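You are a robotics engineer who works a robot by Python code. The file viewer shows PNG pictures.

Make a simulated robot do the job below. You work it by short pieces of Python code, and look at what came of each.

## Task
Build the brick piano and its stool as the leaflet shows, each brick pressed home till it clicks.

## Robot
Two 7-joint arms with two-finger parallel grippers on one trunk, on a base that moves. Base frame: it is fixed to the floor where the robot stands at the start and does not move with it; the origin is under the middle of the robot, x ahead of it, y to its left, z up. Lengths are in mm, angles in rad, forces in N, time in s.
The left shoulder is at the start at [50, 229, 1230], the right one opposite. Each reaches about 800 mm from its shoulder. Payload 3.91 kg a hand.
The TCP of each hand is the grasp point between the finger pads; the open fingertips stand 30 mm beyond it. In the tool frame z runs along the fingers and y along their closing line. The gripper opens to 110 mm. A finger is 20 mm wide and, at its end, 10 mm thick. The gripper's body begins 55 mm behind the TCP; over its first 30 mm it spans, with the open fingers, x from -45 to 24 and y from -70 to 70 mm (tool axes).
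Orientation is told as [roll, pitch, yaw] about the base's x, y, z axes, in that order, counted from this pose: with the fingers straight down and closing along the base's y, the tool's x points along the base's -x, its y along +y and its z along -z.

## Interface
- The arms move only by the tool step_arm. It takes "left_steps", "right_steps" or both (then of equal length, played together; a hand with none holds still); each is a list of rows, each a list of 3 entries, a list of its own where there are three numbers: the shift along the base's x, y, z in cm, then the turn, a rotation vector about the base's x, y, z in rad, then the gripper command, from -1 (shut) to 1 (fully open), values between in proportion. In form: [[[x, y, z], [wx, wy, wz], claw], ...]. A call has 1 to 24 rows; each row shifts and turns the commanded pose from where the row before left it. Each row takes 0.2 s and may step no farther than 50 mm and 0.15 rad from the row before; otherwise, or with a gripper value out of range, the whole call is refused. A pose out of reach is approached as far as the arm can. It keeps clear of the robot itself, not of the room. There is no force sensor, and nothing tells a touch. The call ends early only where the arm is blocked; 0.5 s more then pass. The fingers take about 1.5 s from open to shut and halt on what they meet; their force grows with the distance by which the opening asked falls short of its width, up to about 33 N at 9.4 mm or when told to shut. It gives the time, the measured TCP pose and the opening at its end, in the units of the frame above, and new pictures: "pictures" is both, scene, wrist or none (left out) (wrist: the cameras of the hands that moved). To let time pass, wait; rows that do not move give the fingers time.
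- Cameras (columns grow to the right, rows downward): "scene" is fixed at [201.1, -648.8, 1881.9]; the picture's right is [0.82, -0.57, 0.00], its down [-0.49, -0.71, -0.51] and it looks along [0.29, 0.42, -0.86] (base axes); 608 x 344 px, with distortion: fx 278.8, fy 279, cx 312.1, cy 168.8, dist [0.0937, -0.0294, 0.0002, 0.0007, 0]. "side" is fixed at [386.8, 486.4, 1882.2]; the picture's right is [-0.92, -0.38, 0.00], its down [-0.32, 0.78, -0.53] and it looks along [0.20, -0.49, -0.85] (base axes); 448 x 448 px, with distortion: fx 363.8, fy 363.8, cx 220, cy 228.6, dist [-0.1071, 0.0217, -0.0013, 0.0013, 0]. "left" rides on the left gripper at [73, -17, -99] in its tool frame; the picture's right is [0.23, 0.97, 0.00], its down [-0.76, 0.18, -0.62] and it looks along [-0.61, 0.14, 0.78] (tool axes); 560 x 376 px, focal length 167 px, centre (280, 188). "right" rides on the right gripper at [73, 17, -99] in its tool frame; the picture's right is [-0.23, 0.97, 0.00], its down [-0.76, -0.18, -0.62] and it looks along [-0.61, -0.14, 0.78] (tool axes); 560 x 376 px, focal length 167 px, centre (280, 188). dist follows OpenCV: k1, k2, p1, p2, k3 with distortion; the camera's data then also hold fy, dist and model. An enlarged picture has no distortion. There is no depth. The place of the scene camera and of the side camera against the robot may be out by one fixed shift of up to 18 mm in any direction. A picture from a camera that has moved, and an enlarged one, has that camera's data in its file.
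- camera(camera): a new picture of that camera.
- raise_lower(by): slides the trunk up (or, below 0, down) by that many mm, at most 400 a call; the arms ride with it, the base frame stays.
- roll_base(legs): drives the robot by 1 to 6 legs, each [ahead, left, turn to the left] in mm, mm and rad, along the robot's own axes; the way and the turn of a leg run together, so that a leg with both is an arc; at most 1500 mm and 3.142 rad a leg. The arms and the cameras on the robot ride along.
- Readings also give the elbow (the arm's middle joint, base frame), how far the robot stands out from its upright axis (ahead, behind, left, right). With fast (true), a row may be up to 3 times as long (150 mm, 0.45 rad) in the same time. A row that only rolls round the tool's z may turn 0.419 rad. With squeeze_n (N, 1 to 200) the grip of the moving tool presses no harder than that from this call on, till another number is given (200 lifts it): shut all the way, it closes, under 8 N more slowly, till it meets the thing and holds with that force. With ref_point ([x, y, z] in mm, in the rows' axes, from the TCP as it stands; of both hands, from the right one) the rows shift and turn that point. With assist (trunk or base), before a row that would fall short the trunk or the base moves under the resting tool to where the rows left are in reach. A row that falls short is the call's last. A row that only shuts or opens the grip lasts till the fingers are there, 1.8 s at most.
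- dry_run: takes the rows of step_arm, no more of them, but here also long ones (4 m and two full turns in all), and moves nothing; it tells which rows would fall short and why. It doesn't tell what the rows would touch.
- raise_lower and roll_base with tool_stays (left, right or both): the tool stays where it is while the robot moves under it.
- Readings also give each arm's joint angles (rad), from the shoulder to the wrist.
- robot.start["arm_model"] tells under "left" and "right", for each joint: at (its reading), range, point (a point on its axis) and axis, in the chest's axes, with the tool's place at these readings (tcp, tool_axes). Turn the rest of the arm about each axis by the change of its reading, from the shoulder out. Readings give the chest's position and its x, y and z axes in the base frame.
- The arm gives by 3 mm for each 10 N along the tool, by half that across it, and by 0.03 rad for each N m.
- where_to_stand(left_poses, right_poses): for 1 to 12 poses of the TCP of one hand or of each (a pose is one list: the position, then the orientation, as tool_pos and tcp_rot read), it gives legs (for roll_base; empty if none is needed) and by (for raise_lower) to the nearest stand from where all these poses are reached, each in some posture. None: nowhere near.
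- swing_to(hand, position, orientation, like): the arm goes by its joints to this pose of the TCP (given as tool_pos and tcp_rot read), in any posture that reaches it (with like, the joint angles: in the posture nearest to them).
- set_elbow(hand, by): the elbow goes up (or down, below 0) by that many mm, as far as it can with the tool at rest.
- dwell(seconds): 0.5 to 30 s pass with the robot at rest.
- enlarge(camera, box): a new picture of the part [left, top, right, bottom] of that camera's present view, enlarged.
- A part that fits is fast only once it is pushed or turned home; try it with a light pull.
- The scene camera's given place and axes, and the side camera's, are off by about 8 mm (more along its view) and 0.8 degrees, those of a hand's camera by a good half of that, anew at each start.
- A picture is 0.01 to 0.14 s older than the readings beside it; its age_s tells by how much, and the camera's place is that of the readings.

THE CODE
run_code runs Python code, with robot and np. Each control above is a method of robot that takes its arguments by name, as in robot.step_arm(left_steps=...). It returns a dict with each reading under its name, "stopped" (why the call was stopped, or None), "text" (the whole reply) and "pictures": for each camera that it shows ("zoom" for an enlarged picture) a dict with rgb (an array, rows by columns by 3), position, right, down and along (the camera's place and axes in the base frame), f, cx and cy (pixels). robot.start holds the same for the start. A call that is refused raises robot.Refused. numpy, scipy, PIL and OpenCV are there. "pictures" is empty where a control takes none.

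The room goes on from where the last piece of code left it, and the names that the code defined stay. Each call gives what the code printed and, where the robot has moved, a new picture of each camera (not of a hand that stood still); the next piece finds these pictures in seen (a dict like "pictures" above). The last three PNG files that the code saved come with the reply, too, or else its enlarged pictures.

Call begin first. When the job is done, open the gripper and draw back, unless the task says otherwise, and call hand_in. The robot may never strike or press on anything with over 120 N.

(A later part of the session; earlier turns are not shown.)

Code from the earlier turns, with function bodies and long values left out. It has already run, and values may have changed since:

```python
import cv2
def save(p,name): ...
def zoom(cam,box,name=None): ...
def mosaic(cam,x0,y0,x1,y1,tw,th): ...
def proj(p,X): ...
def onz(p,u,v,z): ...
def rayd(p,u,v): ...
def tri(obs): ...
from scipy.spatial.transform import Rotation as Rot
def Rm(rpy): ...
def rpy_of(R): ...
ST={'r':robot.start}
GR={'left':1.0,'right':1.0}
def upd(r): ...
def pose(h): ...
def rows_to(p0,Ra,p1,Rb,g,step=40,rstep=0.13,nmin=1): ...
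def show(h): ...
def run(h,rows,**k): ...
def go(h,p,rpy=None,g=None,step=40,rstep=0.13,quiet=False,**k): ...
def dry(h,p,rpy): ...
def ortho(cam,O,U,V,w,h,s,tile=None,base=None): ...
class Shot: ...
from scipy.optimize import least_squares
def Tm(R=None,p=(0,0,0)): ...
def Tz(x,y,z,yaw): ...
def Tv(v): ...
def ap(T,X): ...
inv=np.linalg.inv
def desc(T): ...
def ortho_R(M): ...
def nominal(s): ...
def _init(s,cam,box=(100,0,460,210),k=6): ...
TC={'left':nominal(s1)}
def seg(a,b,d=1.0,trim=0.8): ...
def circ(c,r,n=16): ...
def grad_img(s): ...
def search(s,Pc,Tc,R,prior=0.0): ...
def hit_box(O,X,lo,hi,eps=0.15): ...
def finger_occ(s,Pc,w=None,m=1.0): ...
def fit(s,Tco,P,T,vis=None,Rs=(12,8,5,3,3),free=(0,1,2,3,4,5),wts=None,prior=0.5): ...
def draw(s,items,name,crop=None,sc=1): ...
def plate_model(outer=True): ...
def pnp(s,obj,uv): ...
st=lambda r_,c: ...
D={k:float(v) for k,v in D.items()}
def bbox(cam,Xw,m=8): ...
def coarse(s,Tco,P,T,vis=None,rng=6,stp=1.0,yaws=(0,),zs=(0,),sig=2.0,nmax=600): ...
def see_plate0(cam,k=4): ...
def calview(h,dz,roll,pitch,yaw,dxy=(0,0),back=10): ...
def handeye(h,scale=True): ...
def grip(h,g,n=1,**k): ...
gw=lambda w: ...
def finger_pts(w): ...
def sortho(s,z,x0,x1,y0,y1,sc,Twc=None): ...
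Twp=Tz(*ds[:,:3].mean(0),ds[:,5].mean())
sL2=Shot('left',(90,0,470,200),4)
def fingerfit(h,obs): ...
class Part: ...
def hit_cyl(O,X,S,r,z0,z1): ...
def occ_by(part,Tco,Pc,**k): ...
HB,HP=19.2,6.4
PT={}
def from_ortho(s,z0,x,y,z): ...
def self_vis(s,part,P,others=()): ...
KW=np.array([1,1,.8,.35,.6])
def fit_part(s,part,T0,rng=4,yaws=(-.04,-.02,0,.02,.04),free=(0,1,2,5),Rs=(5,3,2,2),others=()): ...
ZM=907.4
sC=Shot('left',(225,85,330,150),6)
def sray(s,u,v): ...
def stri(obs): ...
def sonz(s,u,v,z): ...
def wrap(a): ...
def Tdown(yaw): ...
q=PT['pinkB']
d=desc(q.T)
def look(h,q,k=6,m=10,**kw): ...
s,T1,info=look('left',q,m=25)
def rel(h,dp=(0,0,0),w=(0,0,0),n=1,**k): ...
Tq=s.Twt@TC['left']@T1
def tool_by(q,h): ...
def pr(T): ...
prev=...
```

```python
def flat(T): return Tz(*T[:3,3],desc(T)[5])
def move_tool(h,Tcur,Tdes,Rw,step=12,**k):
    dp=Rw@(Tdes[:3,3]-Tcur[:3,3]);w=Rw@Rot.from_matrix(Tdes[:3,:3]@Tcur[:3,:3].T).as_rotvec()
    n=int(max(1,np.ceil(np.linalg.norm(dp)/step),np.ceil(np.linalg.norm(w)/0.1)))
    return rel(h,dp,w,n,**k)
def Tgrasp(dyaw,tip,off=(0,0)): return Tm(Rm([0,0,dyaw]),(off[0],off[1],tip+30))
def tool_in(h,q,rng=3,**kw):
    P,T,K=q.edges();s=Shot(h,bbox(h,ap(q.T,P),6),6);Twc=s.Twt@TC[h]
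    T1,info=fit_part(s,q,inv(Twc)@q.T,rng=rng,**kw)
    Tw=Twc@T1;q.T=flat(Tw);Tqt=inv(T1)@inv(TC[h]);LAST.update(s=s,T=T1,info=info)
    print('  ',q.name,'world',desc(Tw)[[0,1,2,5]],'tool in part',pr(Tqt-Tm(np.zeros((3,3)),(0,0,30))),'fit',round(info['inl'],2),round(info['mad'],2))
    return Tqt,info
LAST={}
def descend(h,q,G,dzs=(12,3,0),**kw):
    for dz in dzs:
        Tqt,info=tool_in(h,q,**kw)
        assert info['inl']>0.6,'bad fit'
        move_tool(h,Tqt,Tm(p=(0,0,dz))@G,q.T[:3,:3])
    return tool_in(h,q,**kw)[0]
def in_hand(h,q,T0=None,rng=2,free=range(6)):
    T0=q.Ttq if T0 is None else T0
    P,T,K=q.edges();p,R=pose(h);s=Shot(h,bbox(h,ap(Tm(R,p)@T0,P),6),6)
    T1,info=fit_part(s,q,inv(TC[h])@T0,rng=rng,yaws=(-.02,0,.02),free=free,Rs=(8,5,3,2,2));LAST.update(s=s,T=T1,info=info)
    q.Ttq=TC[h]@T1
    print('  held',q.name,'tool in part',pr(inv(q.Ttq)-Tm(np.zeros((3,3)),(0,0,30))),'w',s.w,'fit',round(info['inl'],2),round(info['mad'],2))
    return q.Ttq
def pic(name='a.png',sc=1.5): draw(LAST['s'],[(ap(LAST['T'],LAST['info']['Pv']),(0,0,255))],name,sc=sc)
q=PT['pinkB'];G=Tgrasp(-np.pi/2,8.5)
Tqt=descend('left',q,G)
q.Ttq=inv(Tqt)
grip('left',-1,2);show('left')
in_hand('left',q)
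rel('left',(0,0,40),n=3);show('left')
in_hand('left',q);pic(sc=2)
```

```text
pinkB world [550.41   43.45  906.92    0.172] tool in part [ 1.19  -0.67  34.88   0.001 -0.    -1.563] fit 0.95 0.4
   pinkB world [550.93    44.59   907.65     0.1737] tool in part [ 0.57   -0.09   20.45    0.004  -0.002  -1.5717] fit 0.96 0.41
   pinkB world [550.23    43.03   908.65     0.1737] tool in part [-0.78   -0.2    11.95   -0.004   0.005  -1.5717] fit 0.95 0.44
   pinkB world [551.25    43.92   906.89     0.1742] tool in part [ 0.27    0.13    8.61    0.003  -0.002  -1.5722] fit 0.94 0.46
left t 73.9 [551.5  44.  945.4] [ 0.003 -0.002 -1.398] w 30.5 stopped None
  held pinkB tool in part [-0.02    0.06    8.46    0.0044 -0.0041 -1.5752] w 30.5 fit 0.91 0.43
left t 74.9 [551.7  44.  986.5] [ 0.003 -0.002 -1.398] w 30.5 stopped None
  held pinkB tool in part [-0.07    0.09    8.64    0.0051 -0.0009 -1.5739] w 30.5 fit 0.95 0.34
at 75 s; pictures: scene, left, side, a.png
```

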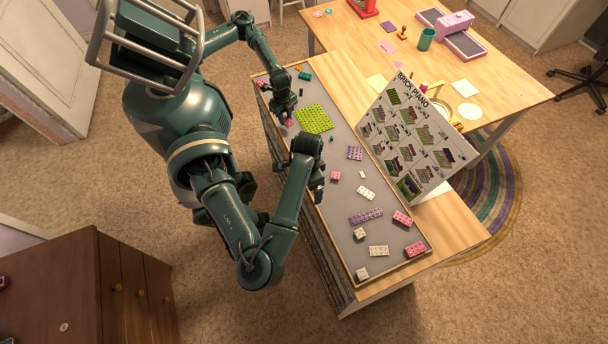

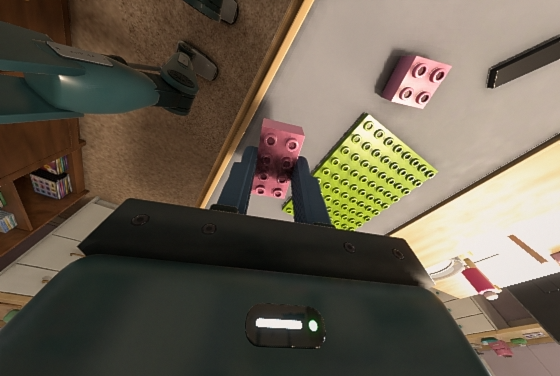

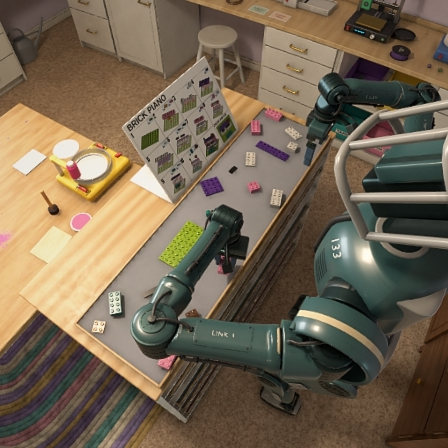

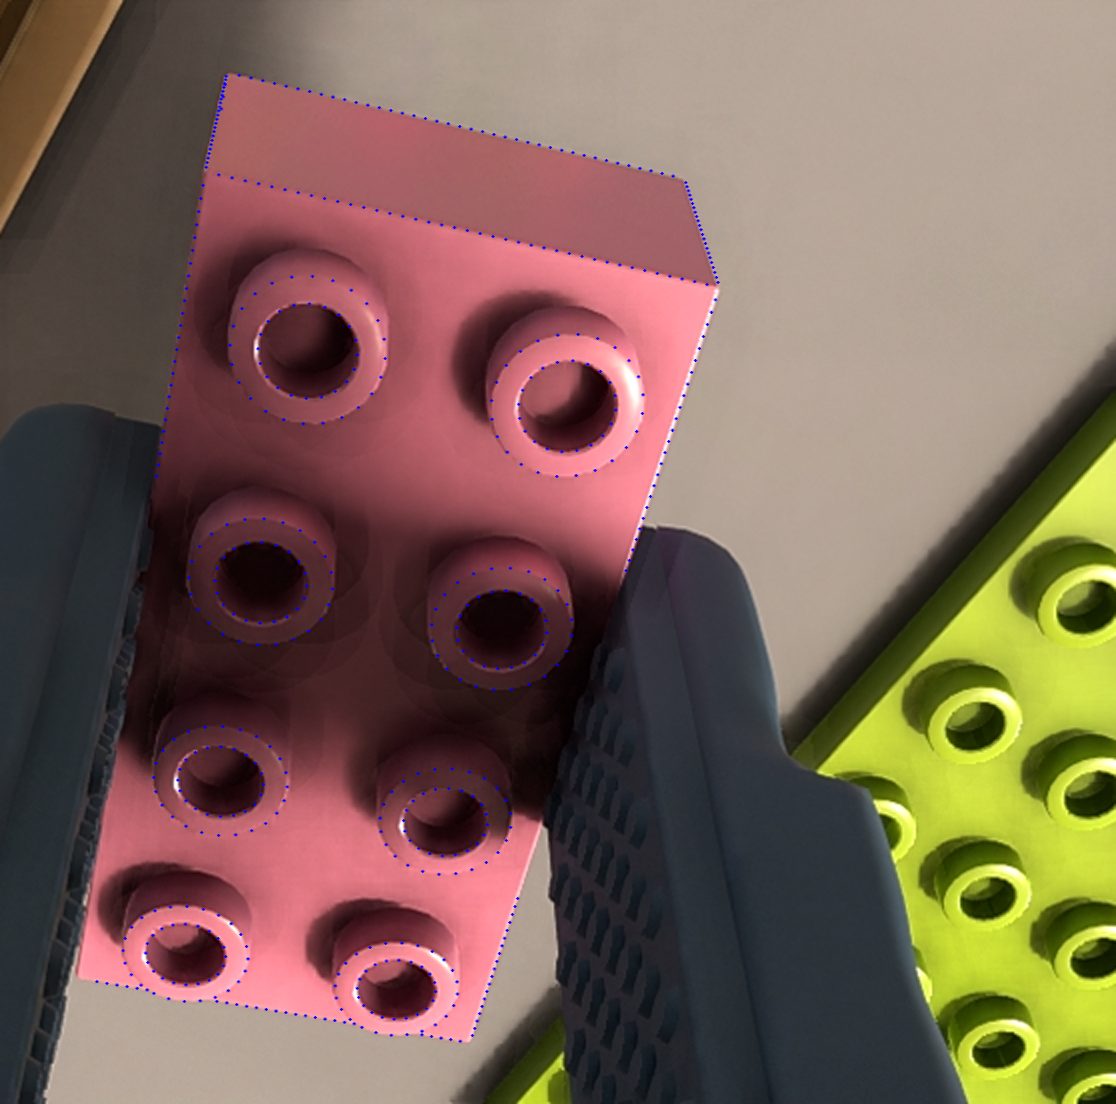

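```python
B=PT['base'];B.T=Twp@Tm(p=(0,0,-HP));B.tgt=np.eye(4);B.placed=True
def placed(): return [q for q in PT.values() if q.placed]
def struct_model(ex=()):
    Ps,Ts,Ks,Ns=[],[],[],[];L=[q for q in placed() if q not in ex]
    for q in L:
        P,T,K=q.edges(1.2);P=ap(q.tgt,P);T=T@q.tgt[:3,:3].T;m=np.ones(len(P),bool)
        if q is not B: m&=(K!=3)
        Ps.append(P[m]);Ts.append(T[m]);Ks.append(K[m]);Ns+=[q.name]*m.sum()
    return np.vstack(Ps),np.vstack(Ts),np.concatenate(Ks),np.array(Ns),L
def fit_struct(s,T0,others=(),rng=0,ex=()):
    P,T,K,N,L=struct_model(ex)
    def vis_(Tc):
        Pc=ap(Tc,P);o=finger_occ(s,Pc,m=1.5)
        for q in L:
            i=np.where(~o)[0];o[i]=occ_by(q,Tc@q.tgt,Pc[i])
        for q,Tq in others:
            i=np.where(~o)[0];o[i]=occ_by(q,Tq,Pc[i],m=1.0)
        return ~o
    m=vis_(T0);P,T,K,N=P[m],T[m],K[m],N[m]
    if rng: T0,_=coarse(s,T0,P,T,None,rng=rng,stp=0.5,yaws=(-.008,0,.008),zs=(-1,0,1),sig=1.8,nmax=500)
    T1,info=fit(s,T0,P,T,None,Rs=(6,4,2,2),wts=KW[K]);info['Pv']=P;info['K']=K[info['idx']];info['Nm']=N[info['idx']]
    return T1,info
def corners(q):
    a,b=q.ab();return np.array([[x,y,z] for x in (-a,a) for y in (-b,b) for z in (0,q.h+4.5)])
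def see(h,q=None,rng=3,k=6,quiet=False,loose=None):
    """fit the build (and the held or loose part q); returns tool in base-plate frame and q's error against its target"""
    p,R=pose(h);X=[ap(B.T@u.tgt,corners(u)) for u in placed()]
    if q is not None: X.append(ap(B.T@loose if loose is not None else Tm(R,p)@q.Ttq,corners(q)))
    s=Shot(h,bbox(h,np.vstack(X),4),k);Twc=s.Twt@TC[h];T0=inv(Twc)@B.T;oth=[];E=None
    if q is not None and loose is None:
        Tq,iq=fit_part(s,q,inv(TC[h])@q.Ttq,rng=1.8,yaws=(0,),free=range(6),Rs=(8,5,3,2,2));q.Ttq=TC[h]@Tq;oth=[(q,Tq)]
    elif q is not None: oth=[(q,T0@loose)]
    Tb,ib=fit_struct(s,T0,oth,rng,ex=(q,))
    if loose is not None:
        Tq,iq=fit_part(s,q,Tb@loose,rng=1.8,yaws=(0,),free=range(6),Rs=(10,8,5,3,2,2),others=[(u,Tb@u.tgt) for u in placed() if u is not q and u.tgt[2,3]>=q.tgt[2,3]-.1])
    B.T=Tz(*(Twc@Tb)[:2,3],ZM,desc(Twc@Tb)[5])
    Tbt=inv(Tb)@inv(TC[h]);LAST.update(s=s,Tb=Tb,ib=ib,Tbt=Tbt,Tq=None)
    msg='  base %s fit %.2f/%.2f'%(desc(Twc@Tb)[[0,1,2,5]],ib['inl'],ib['mad'])
    if q is not None:
        E=inv(q.tgt)@inv(Tb)@Tq;LAST.update(Tq=Tq,iq=iq,E=E)
        msg+=' | %s err %s fit %.2f/%.2f'%(q.name,desc(E),iq['inl'],iq['mad'])
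        if loose is None: msg+=' tip %.2f w %.1f'%(inv(q.Ttq)[2,3]-30,s.w)
    if not quiet: print(msg)
    return Tbt,E
def pic2(name='a.png',sc=1.0,base=True):
    it=[(ap(LAST['Tb'],LAST['ib']['Pv']),(255,0,0))] if base else []
    if LAST['Tq'] is not None: it.append((ap(LAST['Tq'],LAST['iq']['Pv']),(0,0,255)))
    draw(LAST['s'],it,name,sc=sc)
def carry(h,q,dz=25,zc=None):
    Tt=B.T@q.tgt@Tm(p=(0,0,dz))@inv(q.Ttq);p,R=pose(h)
    z=max(p[2],Tt[2,3]+15) if zc is None else zc
    if z>p[2]+2: go(h,[p[0],p[1],z],quiet=True)
    go(h,[Tt[0,3],Tt[1,3],z],Tt[:3,:3],step=35,quiet=True);go(h,Tt[:3,3],Tt[:3,:3],step=15)
def align(h,q,dz,gain=1.0):
    Tbt=LAST['Tbt'];Td=q.tgt@Tm(p=(0,0,dz))@inv(q.Ttq)
    move_tool(h,Tbt,Td,B.T[:3,:3]);return see(h,q)
q.tgt=Tz(32,-32,HP,0)
carry('left',q,25);see('left',q,rng=5)
for dz in (14,9,7): align('left',q,dz)
pic2()
```

```text
left t 77.8 [702.9 -18.6 977.3] [ 0.007  0.001 -1.733] w 30.5 stopped None
  base [675.87   16.39  907.97   -0.154] fit 0.97/0.26 | pinkB err [ 0.22    1.75   24.46    0.0072 -0.0029 -0.0045] fit 0.92/0.29 tip 8.42 w 30.5
  base [675.97    17.38   907.42    -0.1557] fit 0.97/0.26 | pinkB err [-0.03    0.44   13.57   -0.0005  0.0003  0.0057] fit 0.93/0.28 tip 8.42 w 30.5
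  base [674.56    15.97   907.73    -0.1539] fit 0.96/0.25 | pinkB err [ 0.66   -0.1     9.45    0.0001  0.0011 -0.0032] fit 0.93/0.30 tip 8.42 w 30.5
  base [675.29    16.28   906.67    -0.1533] fit 0.96/0.25 | pinkB err [-0.24    0.09    7.35   -0.0006 -0.0001 -0.0037] fit 0.92/0.29 tip 8.46 w 30.5
at 79 s; pictures: scene, left, side, a.png
```

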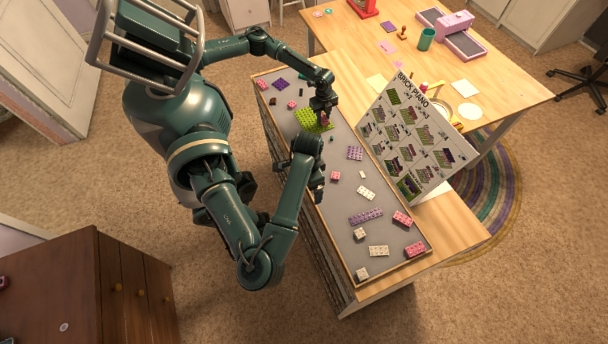

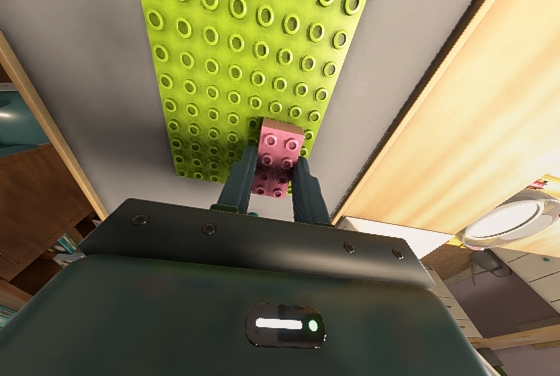

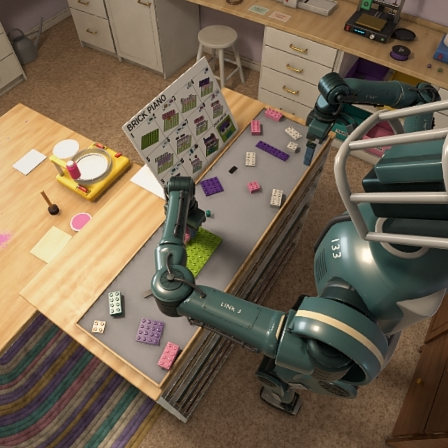

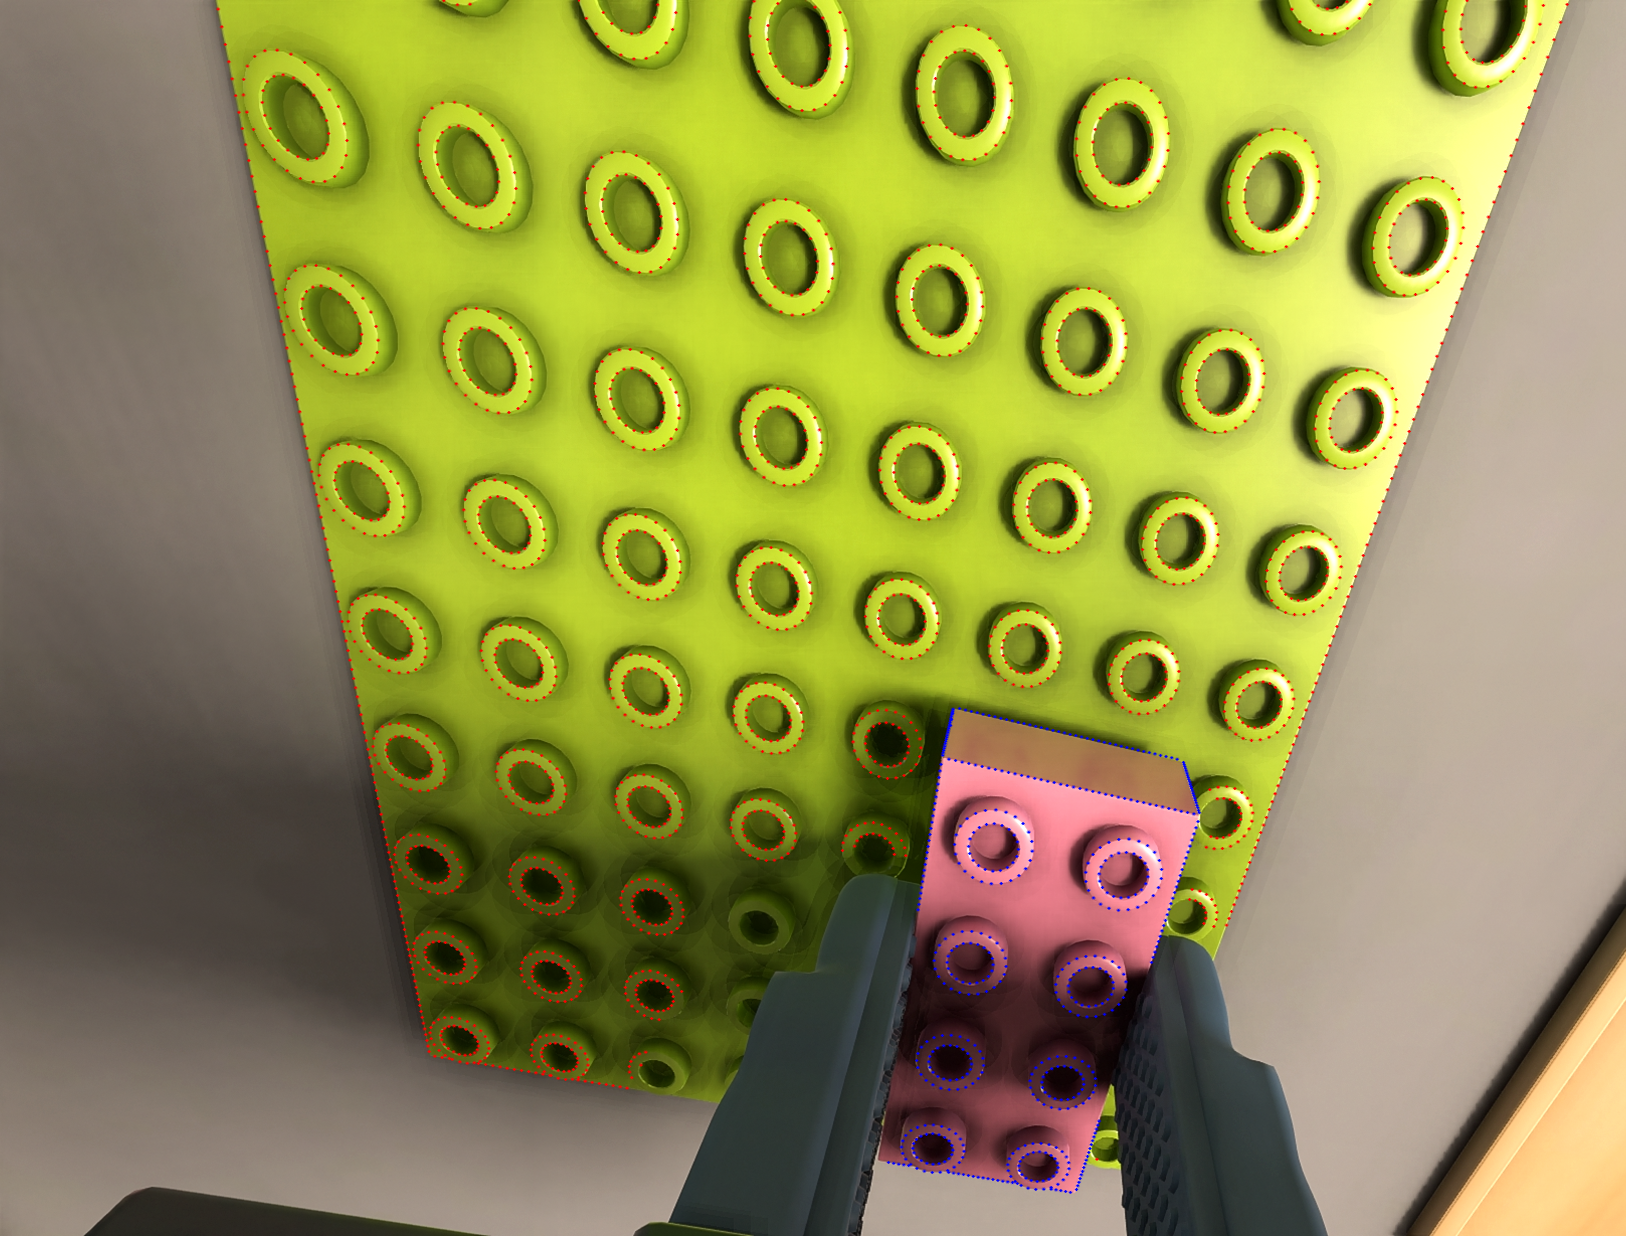

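```python
align('left',q,5.5)
zc=LAST['E'][2,3]
for i in range(5):
    rel('left',(0,0,-1.5));zc-=1.5;print('cmd',round(zc,1),ST['r']['left_tool_pos'],ST['r']['stopped']);see('left',q,rng=0,k=5)
pic2()
```

```text
base [676.73   18.06  907.58   -0.155] fit 0.96/0.25 | pinkB err [ 0.67   -0.17    5.08   -0.0003  0.0002  0.0051] fit 0.93/0.31 tip 8.44 w 30.5
cmd 3.6 [703.4, -20.0, 957.1] None
  base [676.63    18.41   907.7     -0.1566] fit 0.70/0.70 | pinkB err [ 0.27   -1.78    5.07   -0.0024 -0.0133  0.0067] fit 0.94/0.30 tip 8.40 w 30.5
cmd 2.1 [703.3, -19.9, 957.0] None
  base [676.56    18.44   907.73    -0.1558] fit 0.70/0.66 | pinkB err [ 0.24   -1.76    4.83   -0.0017 -0.0114  0.0061] fit 0.95/0.30 tip 8.41 w 30.5
cmd 0.6 [702.9, -21.0, 956.0] None
  base [676.69    17.96   907.43    -0.1537] fit 0.70/0.75 | pinkB err [-0.04   -2.56    3.71    0.0013 -0.0044  0.0029] fit 0.96/0.28 tip 8.42 w 30.5
cmd -0.9 [702.8, -21.0, 955.9] None
  base [676.61    17.59   907.44    -0.1531] fit 0.65/0.77 | pinkB err [-0.2    -2.21    3.71    0.0026 -0.008   0.0021] fit 0.94/0.29 tip 8.40 w 30.5
cmd -2.4 [702.8, -21.0, 955.8] None
  base [676.36    16.96   907.54    -0.1526] fit 0.70/0.72 | pinkB err [ 0.11   -1.5     3.29    0.0006 -0.0003  0.0027] fit 0.95/0.28 tip 8.40 w 30.5
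at 82 s; pictures: scene, left, side, a.png
```

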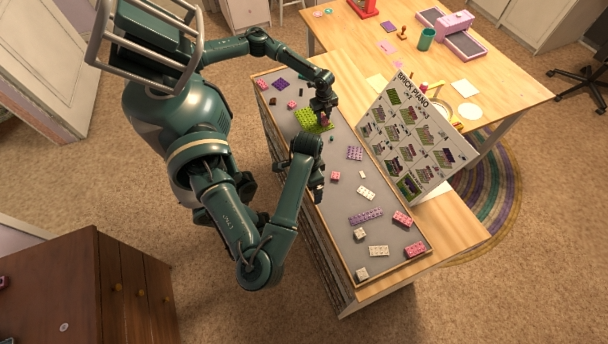

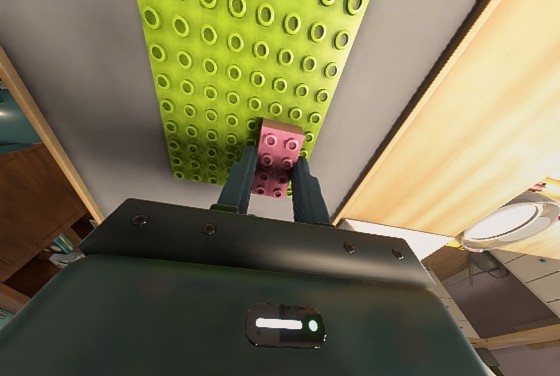

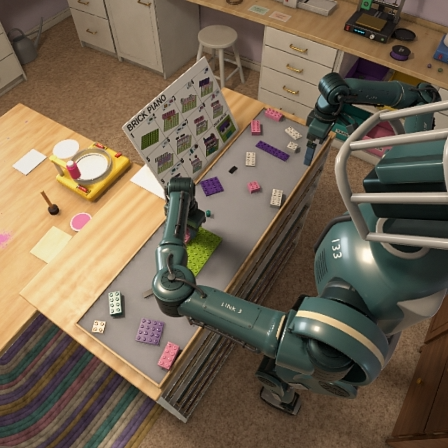

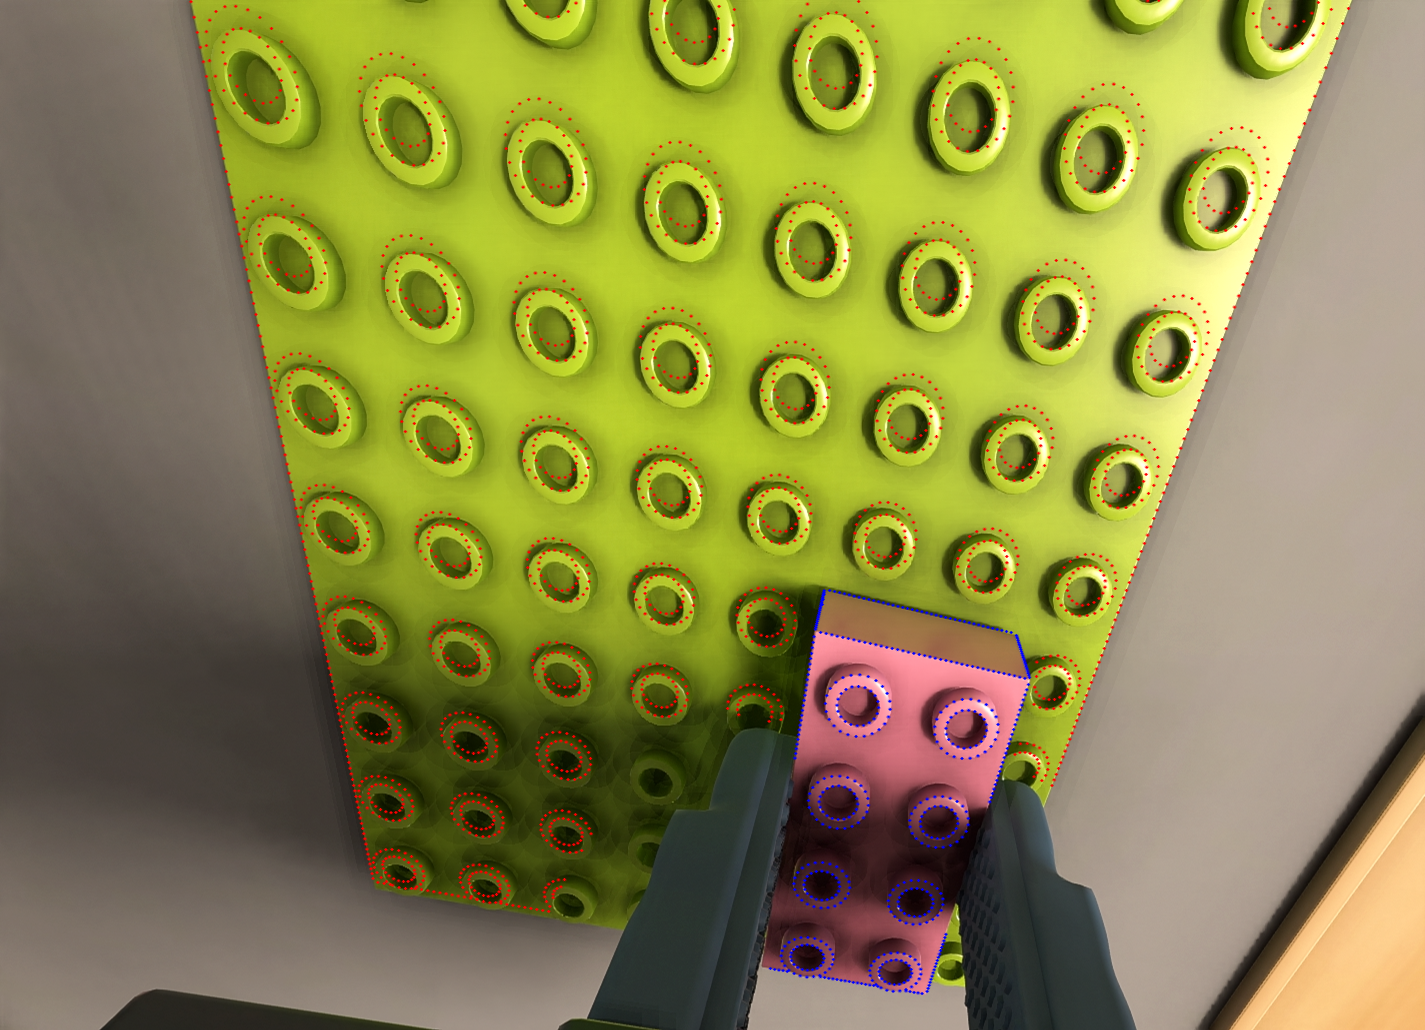

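```python
see('left',q,rng=3);pic2()
```

```text
base [676.15    15.2    907.46    -0.1526] fit 0.96/0.27 | pinkB err [ 0.01    0.25    3.45    0.0003 -0.0025  0.0027] fit 0.90/0.32 tip 8.43 w 30.5
at 82 s; pictures: a.png
```

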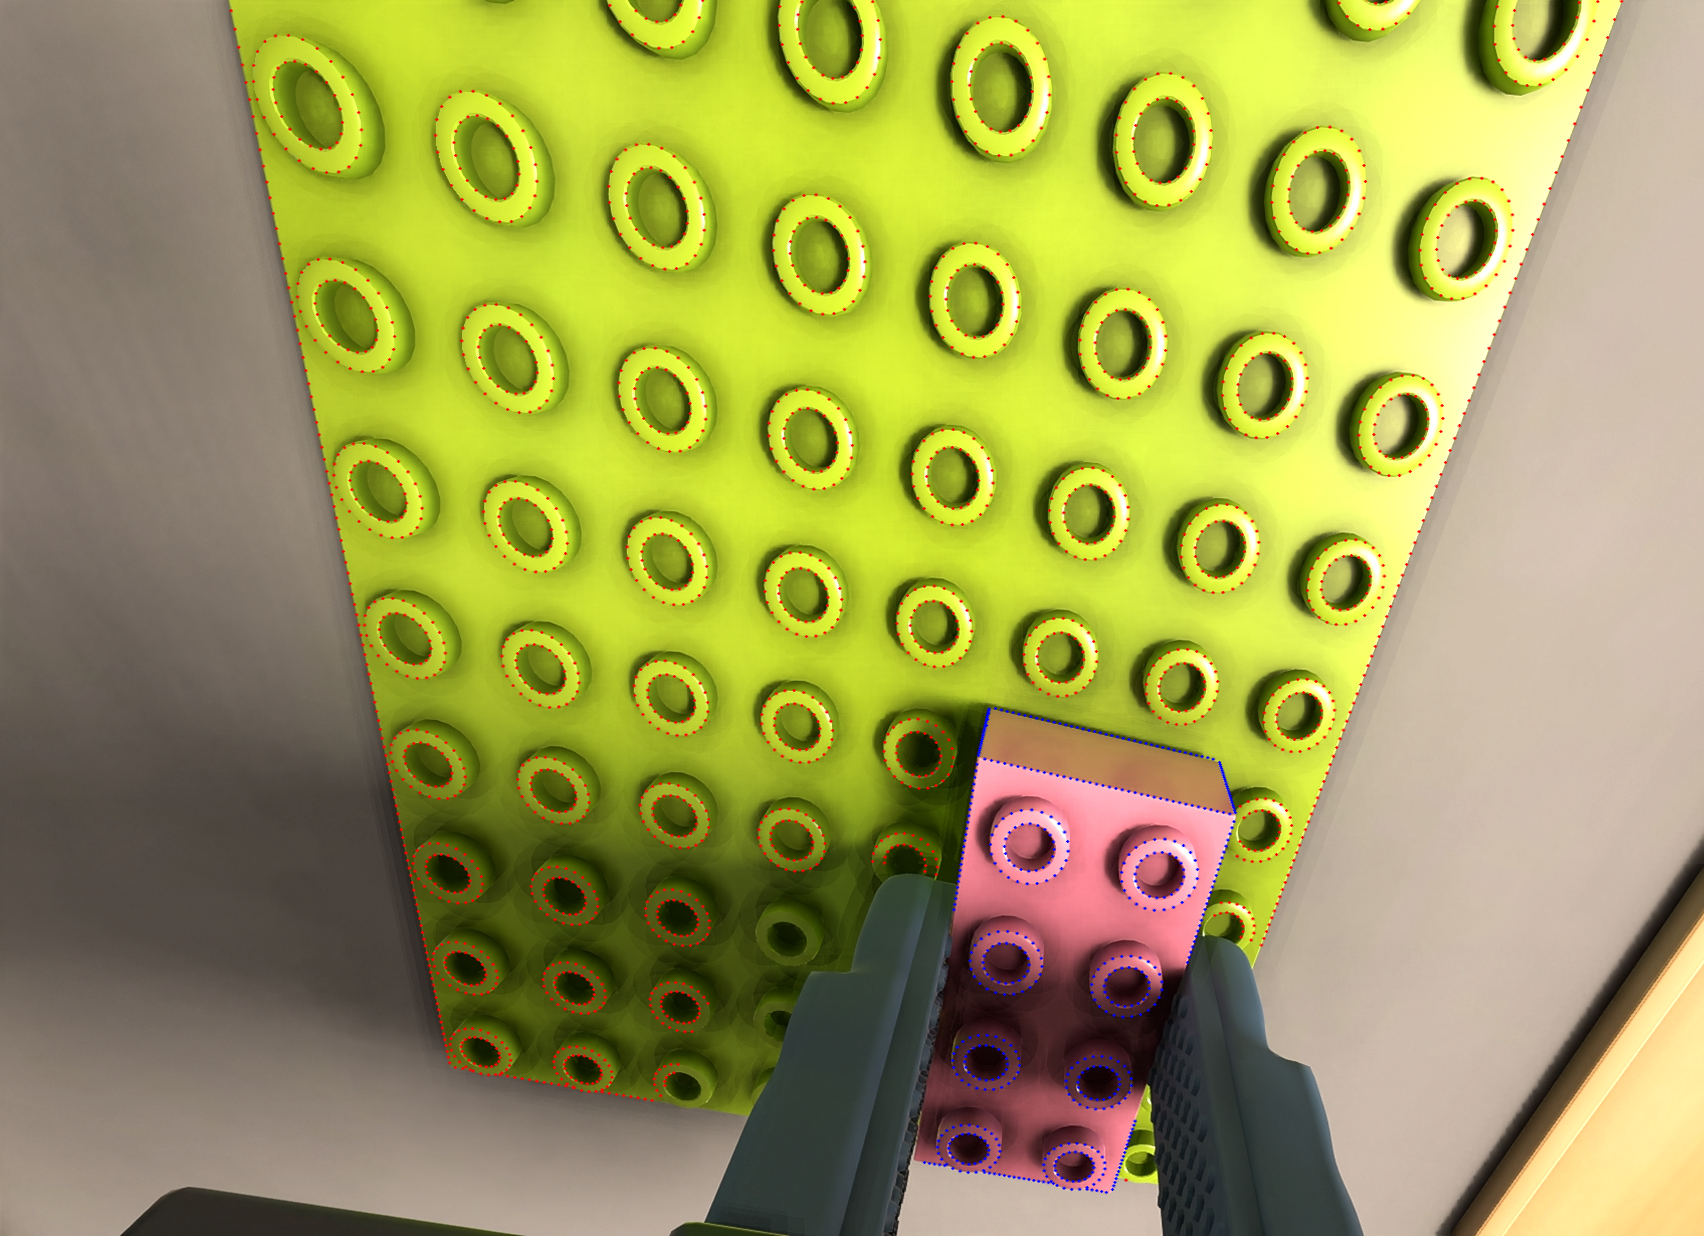

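```python
for i in range(5):
    rel('left',(0,0,-2));zc-=2;print('cmd',round(zc,1),ST['r']['left_tool_pos'],ST['r']['stopped']);see('left',q)
    if LAST['E'][2,3]<0.5 or ST['r']['stopped']: break
pic2()
```

```text
cmd -4.4 [702.8, -21.0, 955.7] None
  base [676.14    15.2    907.42    -0.1526] fit 0.96/0.26 | pinkB err [ 0.01    0.25    3.41    0.0003 -0.0028  0.0027] fit 0.90/0.31 tip 8.42 w 30.5
cmd -6.4 [702.8, -21.0, 955.5] None
  base [676.23    15.2    907.38    -0.1527] fit 0.96/0.27 | pinkB err [ 0.03    0.24    3.23    0.0001 -0.0044  0.003 ] fit 0.92/0.29 tip 8.42 w 30.5
cmd -8.4 [702.9, -20.7, 954.2] None
  base [676.32    15.5    906.14    -0.1527] fit 0.96/0.26 | pinkB err [ 0.02    0.24    3.17   -0.     -0.0042  0.003 ] fit 0.92/0.30 tip 8.42 w 30.5
cmd -10.4 [702.8, -20.7, 954.0] None
  base [676.29    15.41   906.11    -0.1527] fit 0.96/0.26 | pinkB err [ 0.03    0.24    2.96   -0.0003 -0.0065  0.0029] fit 0.91/0.30 tip 8.42 w 30.5
cmd -12.4 [703.3, -20.6, 952.5] None
  base [676.74    15.57   907.24    -0.1528] fit 0.96/0.27 | pinkB err [ 0.01    0.24    0.33    0.0031 -0.0029  0.003 ] fit 0.89/0.30 tip 8.38 w 30.5
at 84 s; pictures: scene, left, side, a.png
```

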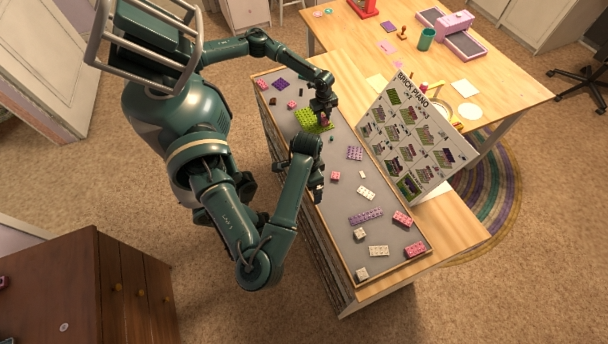

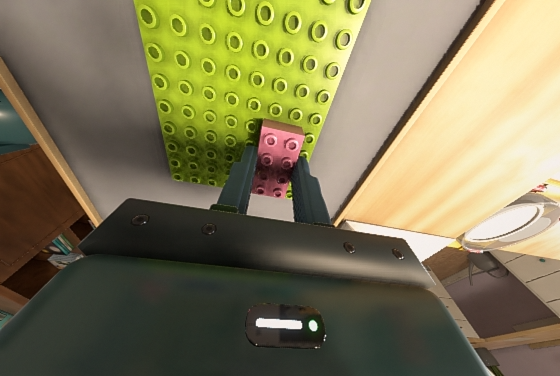

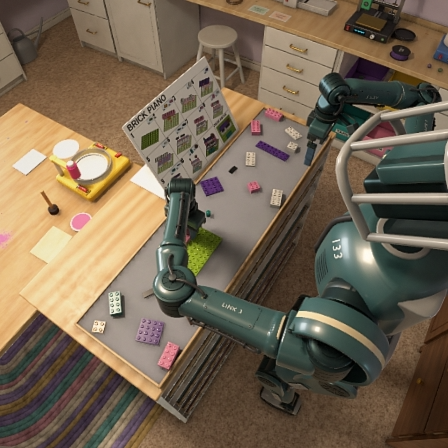

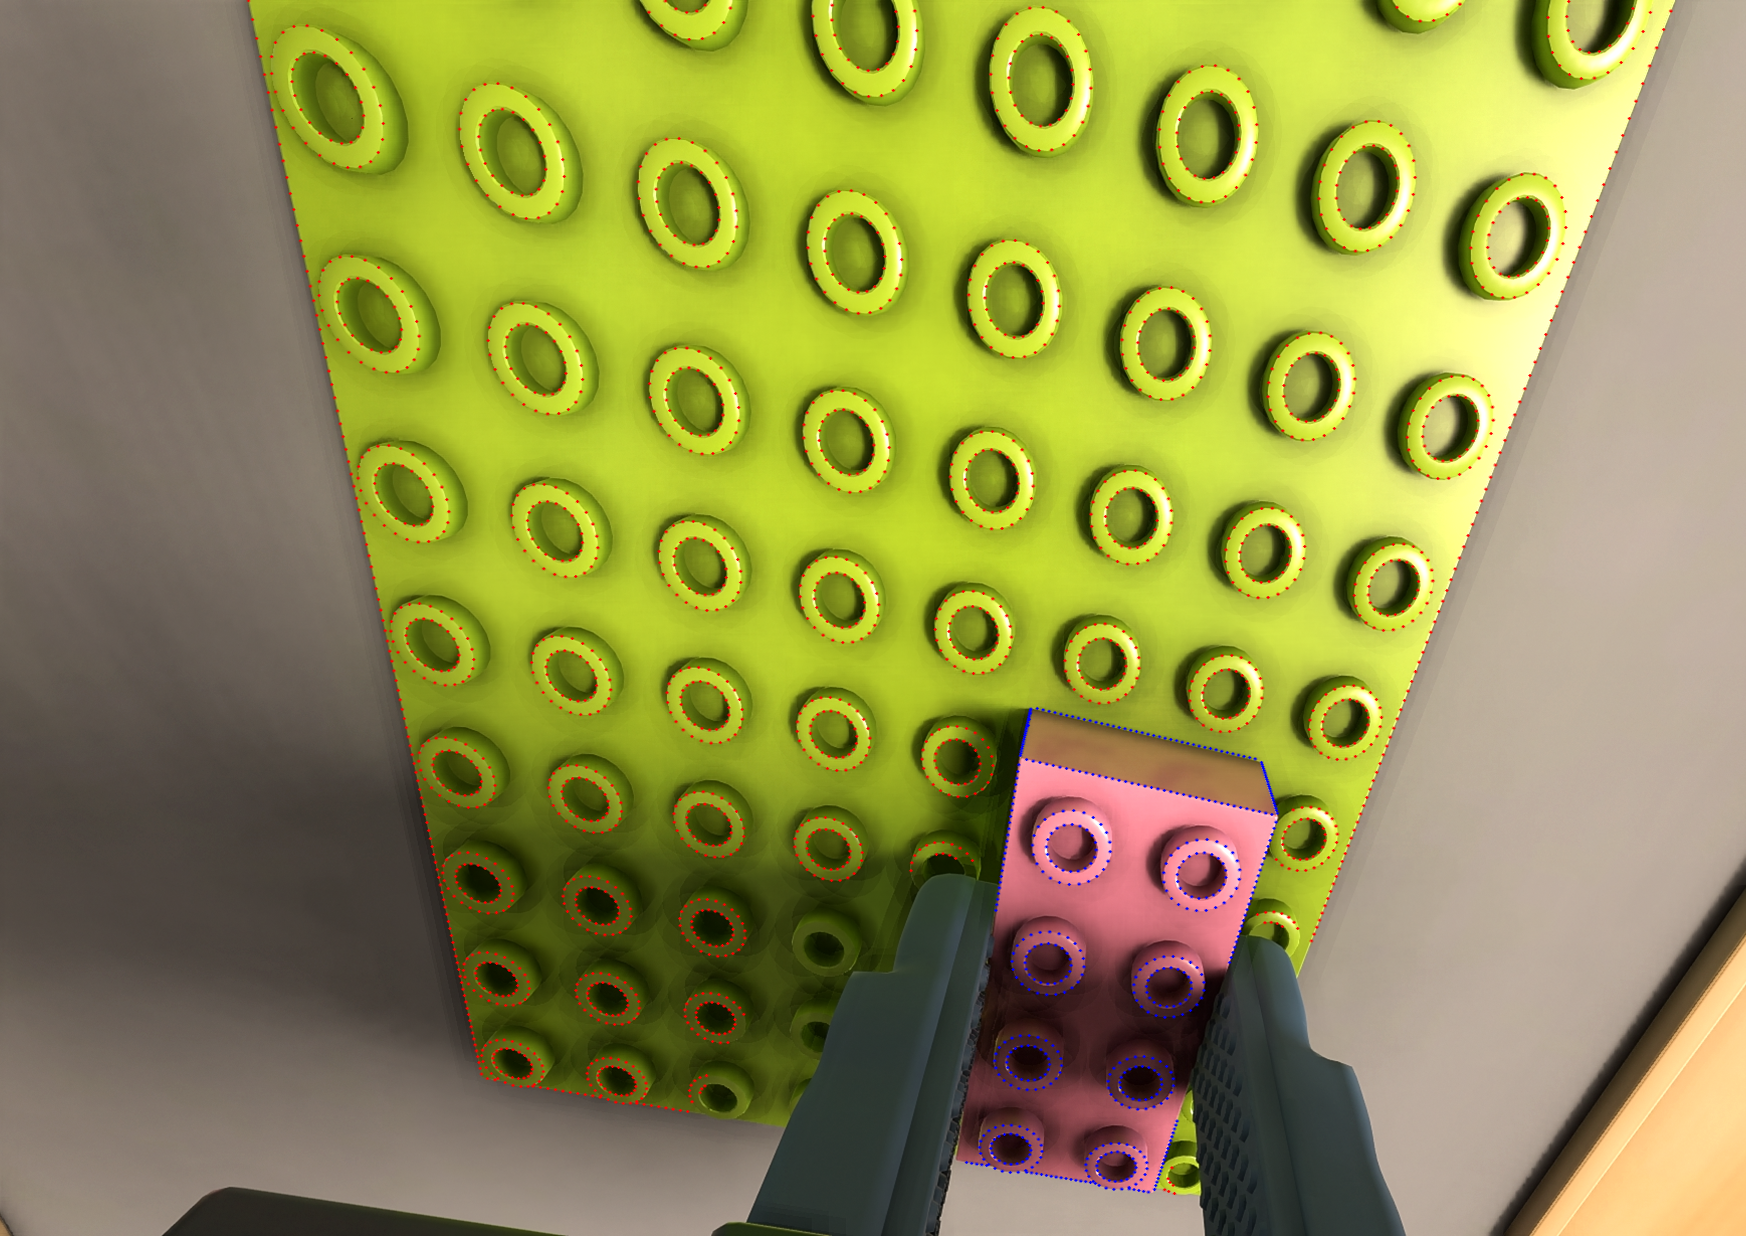

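```python
rel('left',(0,0,-2));zc-=2;see('left',q)
rel('left',(0,0,-zc-1.5),n=2);see('left',q);show('left')
grip('left',gw(40),2);show('left')
q.placed=True
see('left',q,loose=q.tgt)
rel('left',(0,0,35),n=3);show('left');see('left',q,loose=q.tgt);pic2()
```

```text
base [676.85    15.57   907.14    -0.1528] fit 0.96/0.27 | pinkB err [ 0.02    0.24    0.32    0.0031 -0.0027  0.0031] fit 0.89/0.30 tip 8.37 w 30.5
  base [676.9     15.69   907.4     -0.1559] fit 0.95/0.27 | pinkB err [ 0.03    0.23    0.31    0.0027 -0.0031  0.0031] fit 0.89/0.31 tip 8.38 w 30.5
left t 85.1 [703.4 -20.7 952.5] [ 0.008 -0.004 -1.728] w 30.5 stopped None
left t 85.9 [702.8 -20.2 950.4] [ 0.002 -0.002 -1.724] w 40.6 stopped None
  base [676.19    15.9    907.06    -0.1523] fit 0.96/0.27 | pinkB err [-0.03    0.34    0.45    0.0043 -0.0024  0.0024] fit 0.87/0.34
left t 86.9 [702.7 -21.8 986.5] [ 0.002 -0.002 -1.724] w 40.6 stopped None
  base [676.49    14.97   907.39    -0.1521] fit 0.98/0.23 | pinkB err [-0.07    0.38    0.73    0.0043 -0.0013  0.0018] fit 0.91/0.38
at 87 s; pictures: scene, left, side, a.png
```

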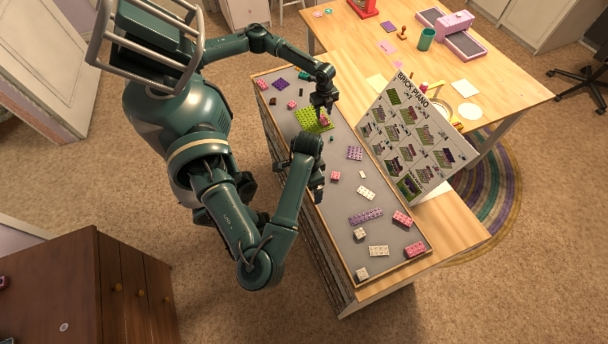

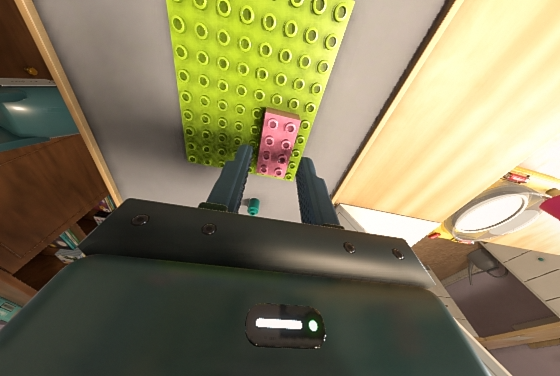

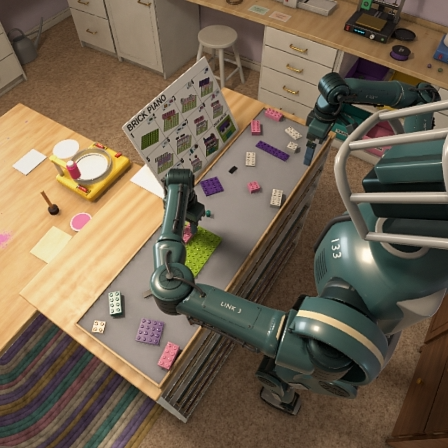

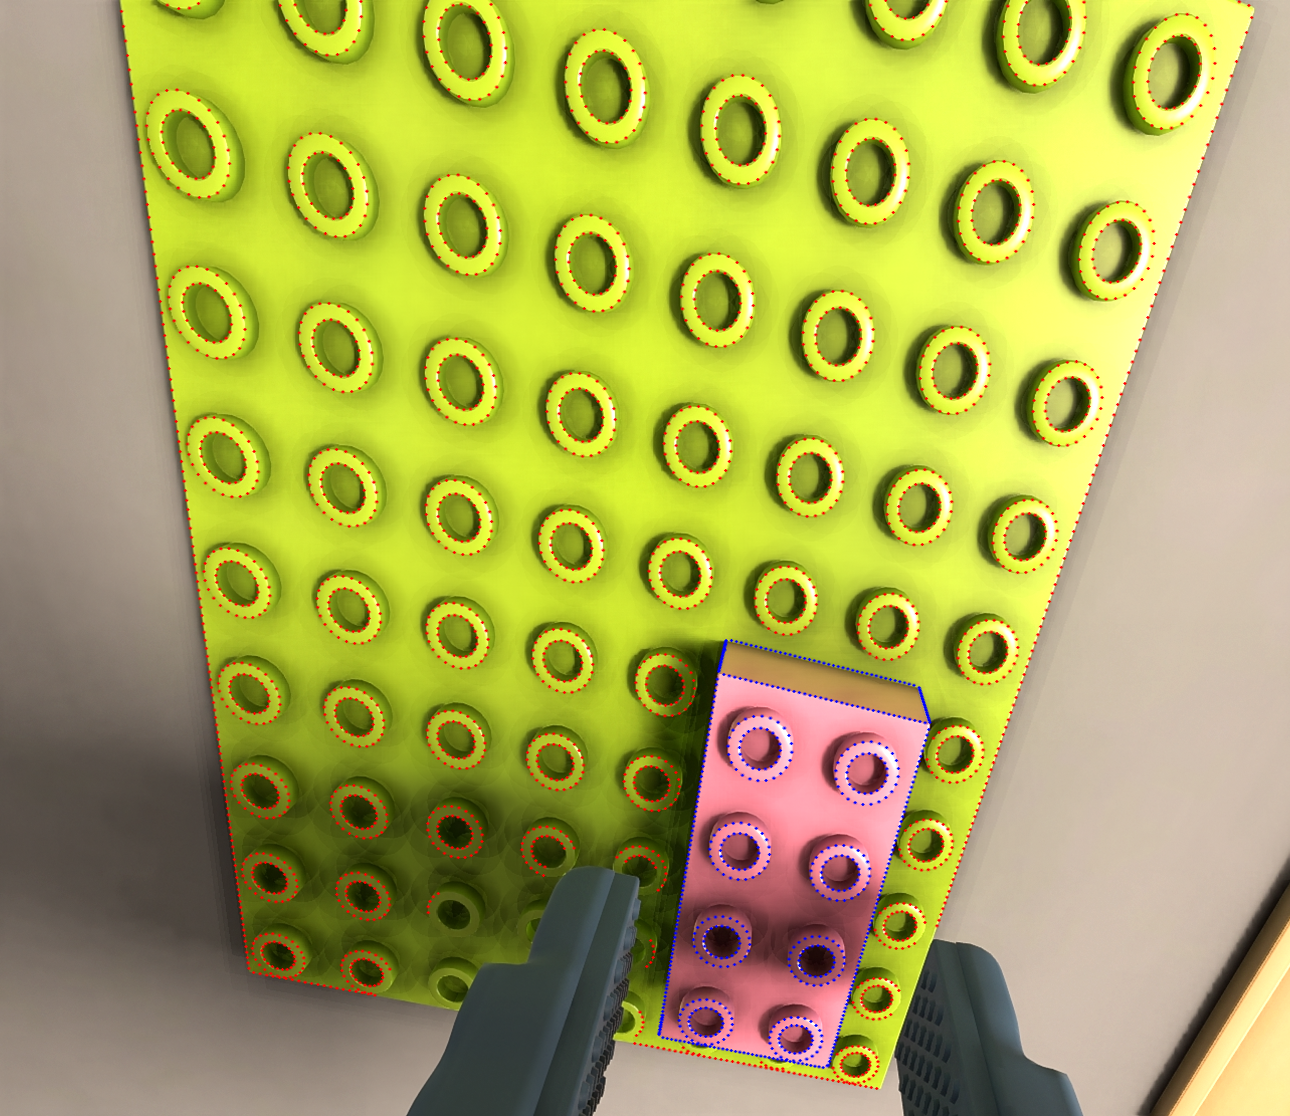

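```python
def dims_fit(q,s,Tq,keys=('gap','hs','ri','ro'),free=()):
    P,T,K=q.edges();vis=self_vis(s,q,P)(Tq);idx=np.where(vis)[0]
    qq,n,st_,ok=search(s,ap(Tq,P[idx]),T[idx]@Tq[:3,:3].T,3,0.5);idx,qq,n,st_=idx[ok],qq[ok],n[ok],st_[ok];w=np.sqrt(np.minimum(st_,25)/25)
    PP=[]
    for k_ in keys:
        D[k_]+=1e-4;PP.append((q.edges()[0]-P)/1e-4);D[k_]-=1e-4
    free=list(free)
    def f(x):
        v=np.zeros(6);v[free]=x[len(keys):];v[3:]*=.02
        return ((s.px(ap(Tq@Tv(v),(P+sum(a*b for a,b in zip(PP,x)))[idx]))-qq)*n).sum(1)
    sol=least_squares(lambda x:w*f(x),np.zeros(len(keys)+len(free)),loss='cauchy',f_scale=.6);res=f(sol.x)
    print(dict(zip(keys,(sol.x[:len(keys)]+[D[k] for k in keys]).round(2))),sol.x[len(keys):].round(2),[np.median(abs(res[K[idx]==j])).round(2) for j in range(5)])
dims_fit(q,LAST['s'],LAST['Tb']@q.tgt)
dims_fit(q,LAST['s'],LAST['Tb']@q.tgt,free=range(6))
save(cv2.resize(LAST['s'].img[600:900,660:980],None,fx=4,fy=4,interpolation=cv2.INTER_CUBIC),'a.png')
```

```text
{'gap': np.float64(0.19), 'hs': np.float64(4.15), 'ri': np.float64(2.92), 'ro': np.float64(4.64)} [] [np.float64(0.38), np.float64(0.18), np.float64(0.35), np.float64(1.09), np.float64(0.72)]
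{'gap': np.float64(0.14), 'hs': np.float64(4.08), 'ri': np.float64(2.93), 'ro': np.float64(4.65)} [-0.02 -0.29 -0.33 -0.18  0.05  0.05] [np.float64(0.19), np.float64(0.18), np.float64(0.33), np.float64(0.19), np.float64(0.24)]
at 87 s; pictures: a.png
```

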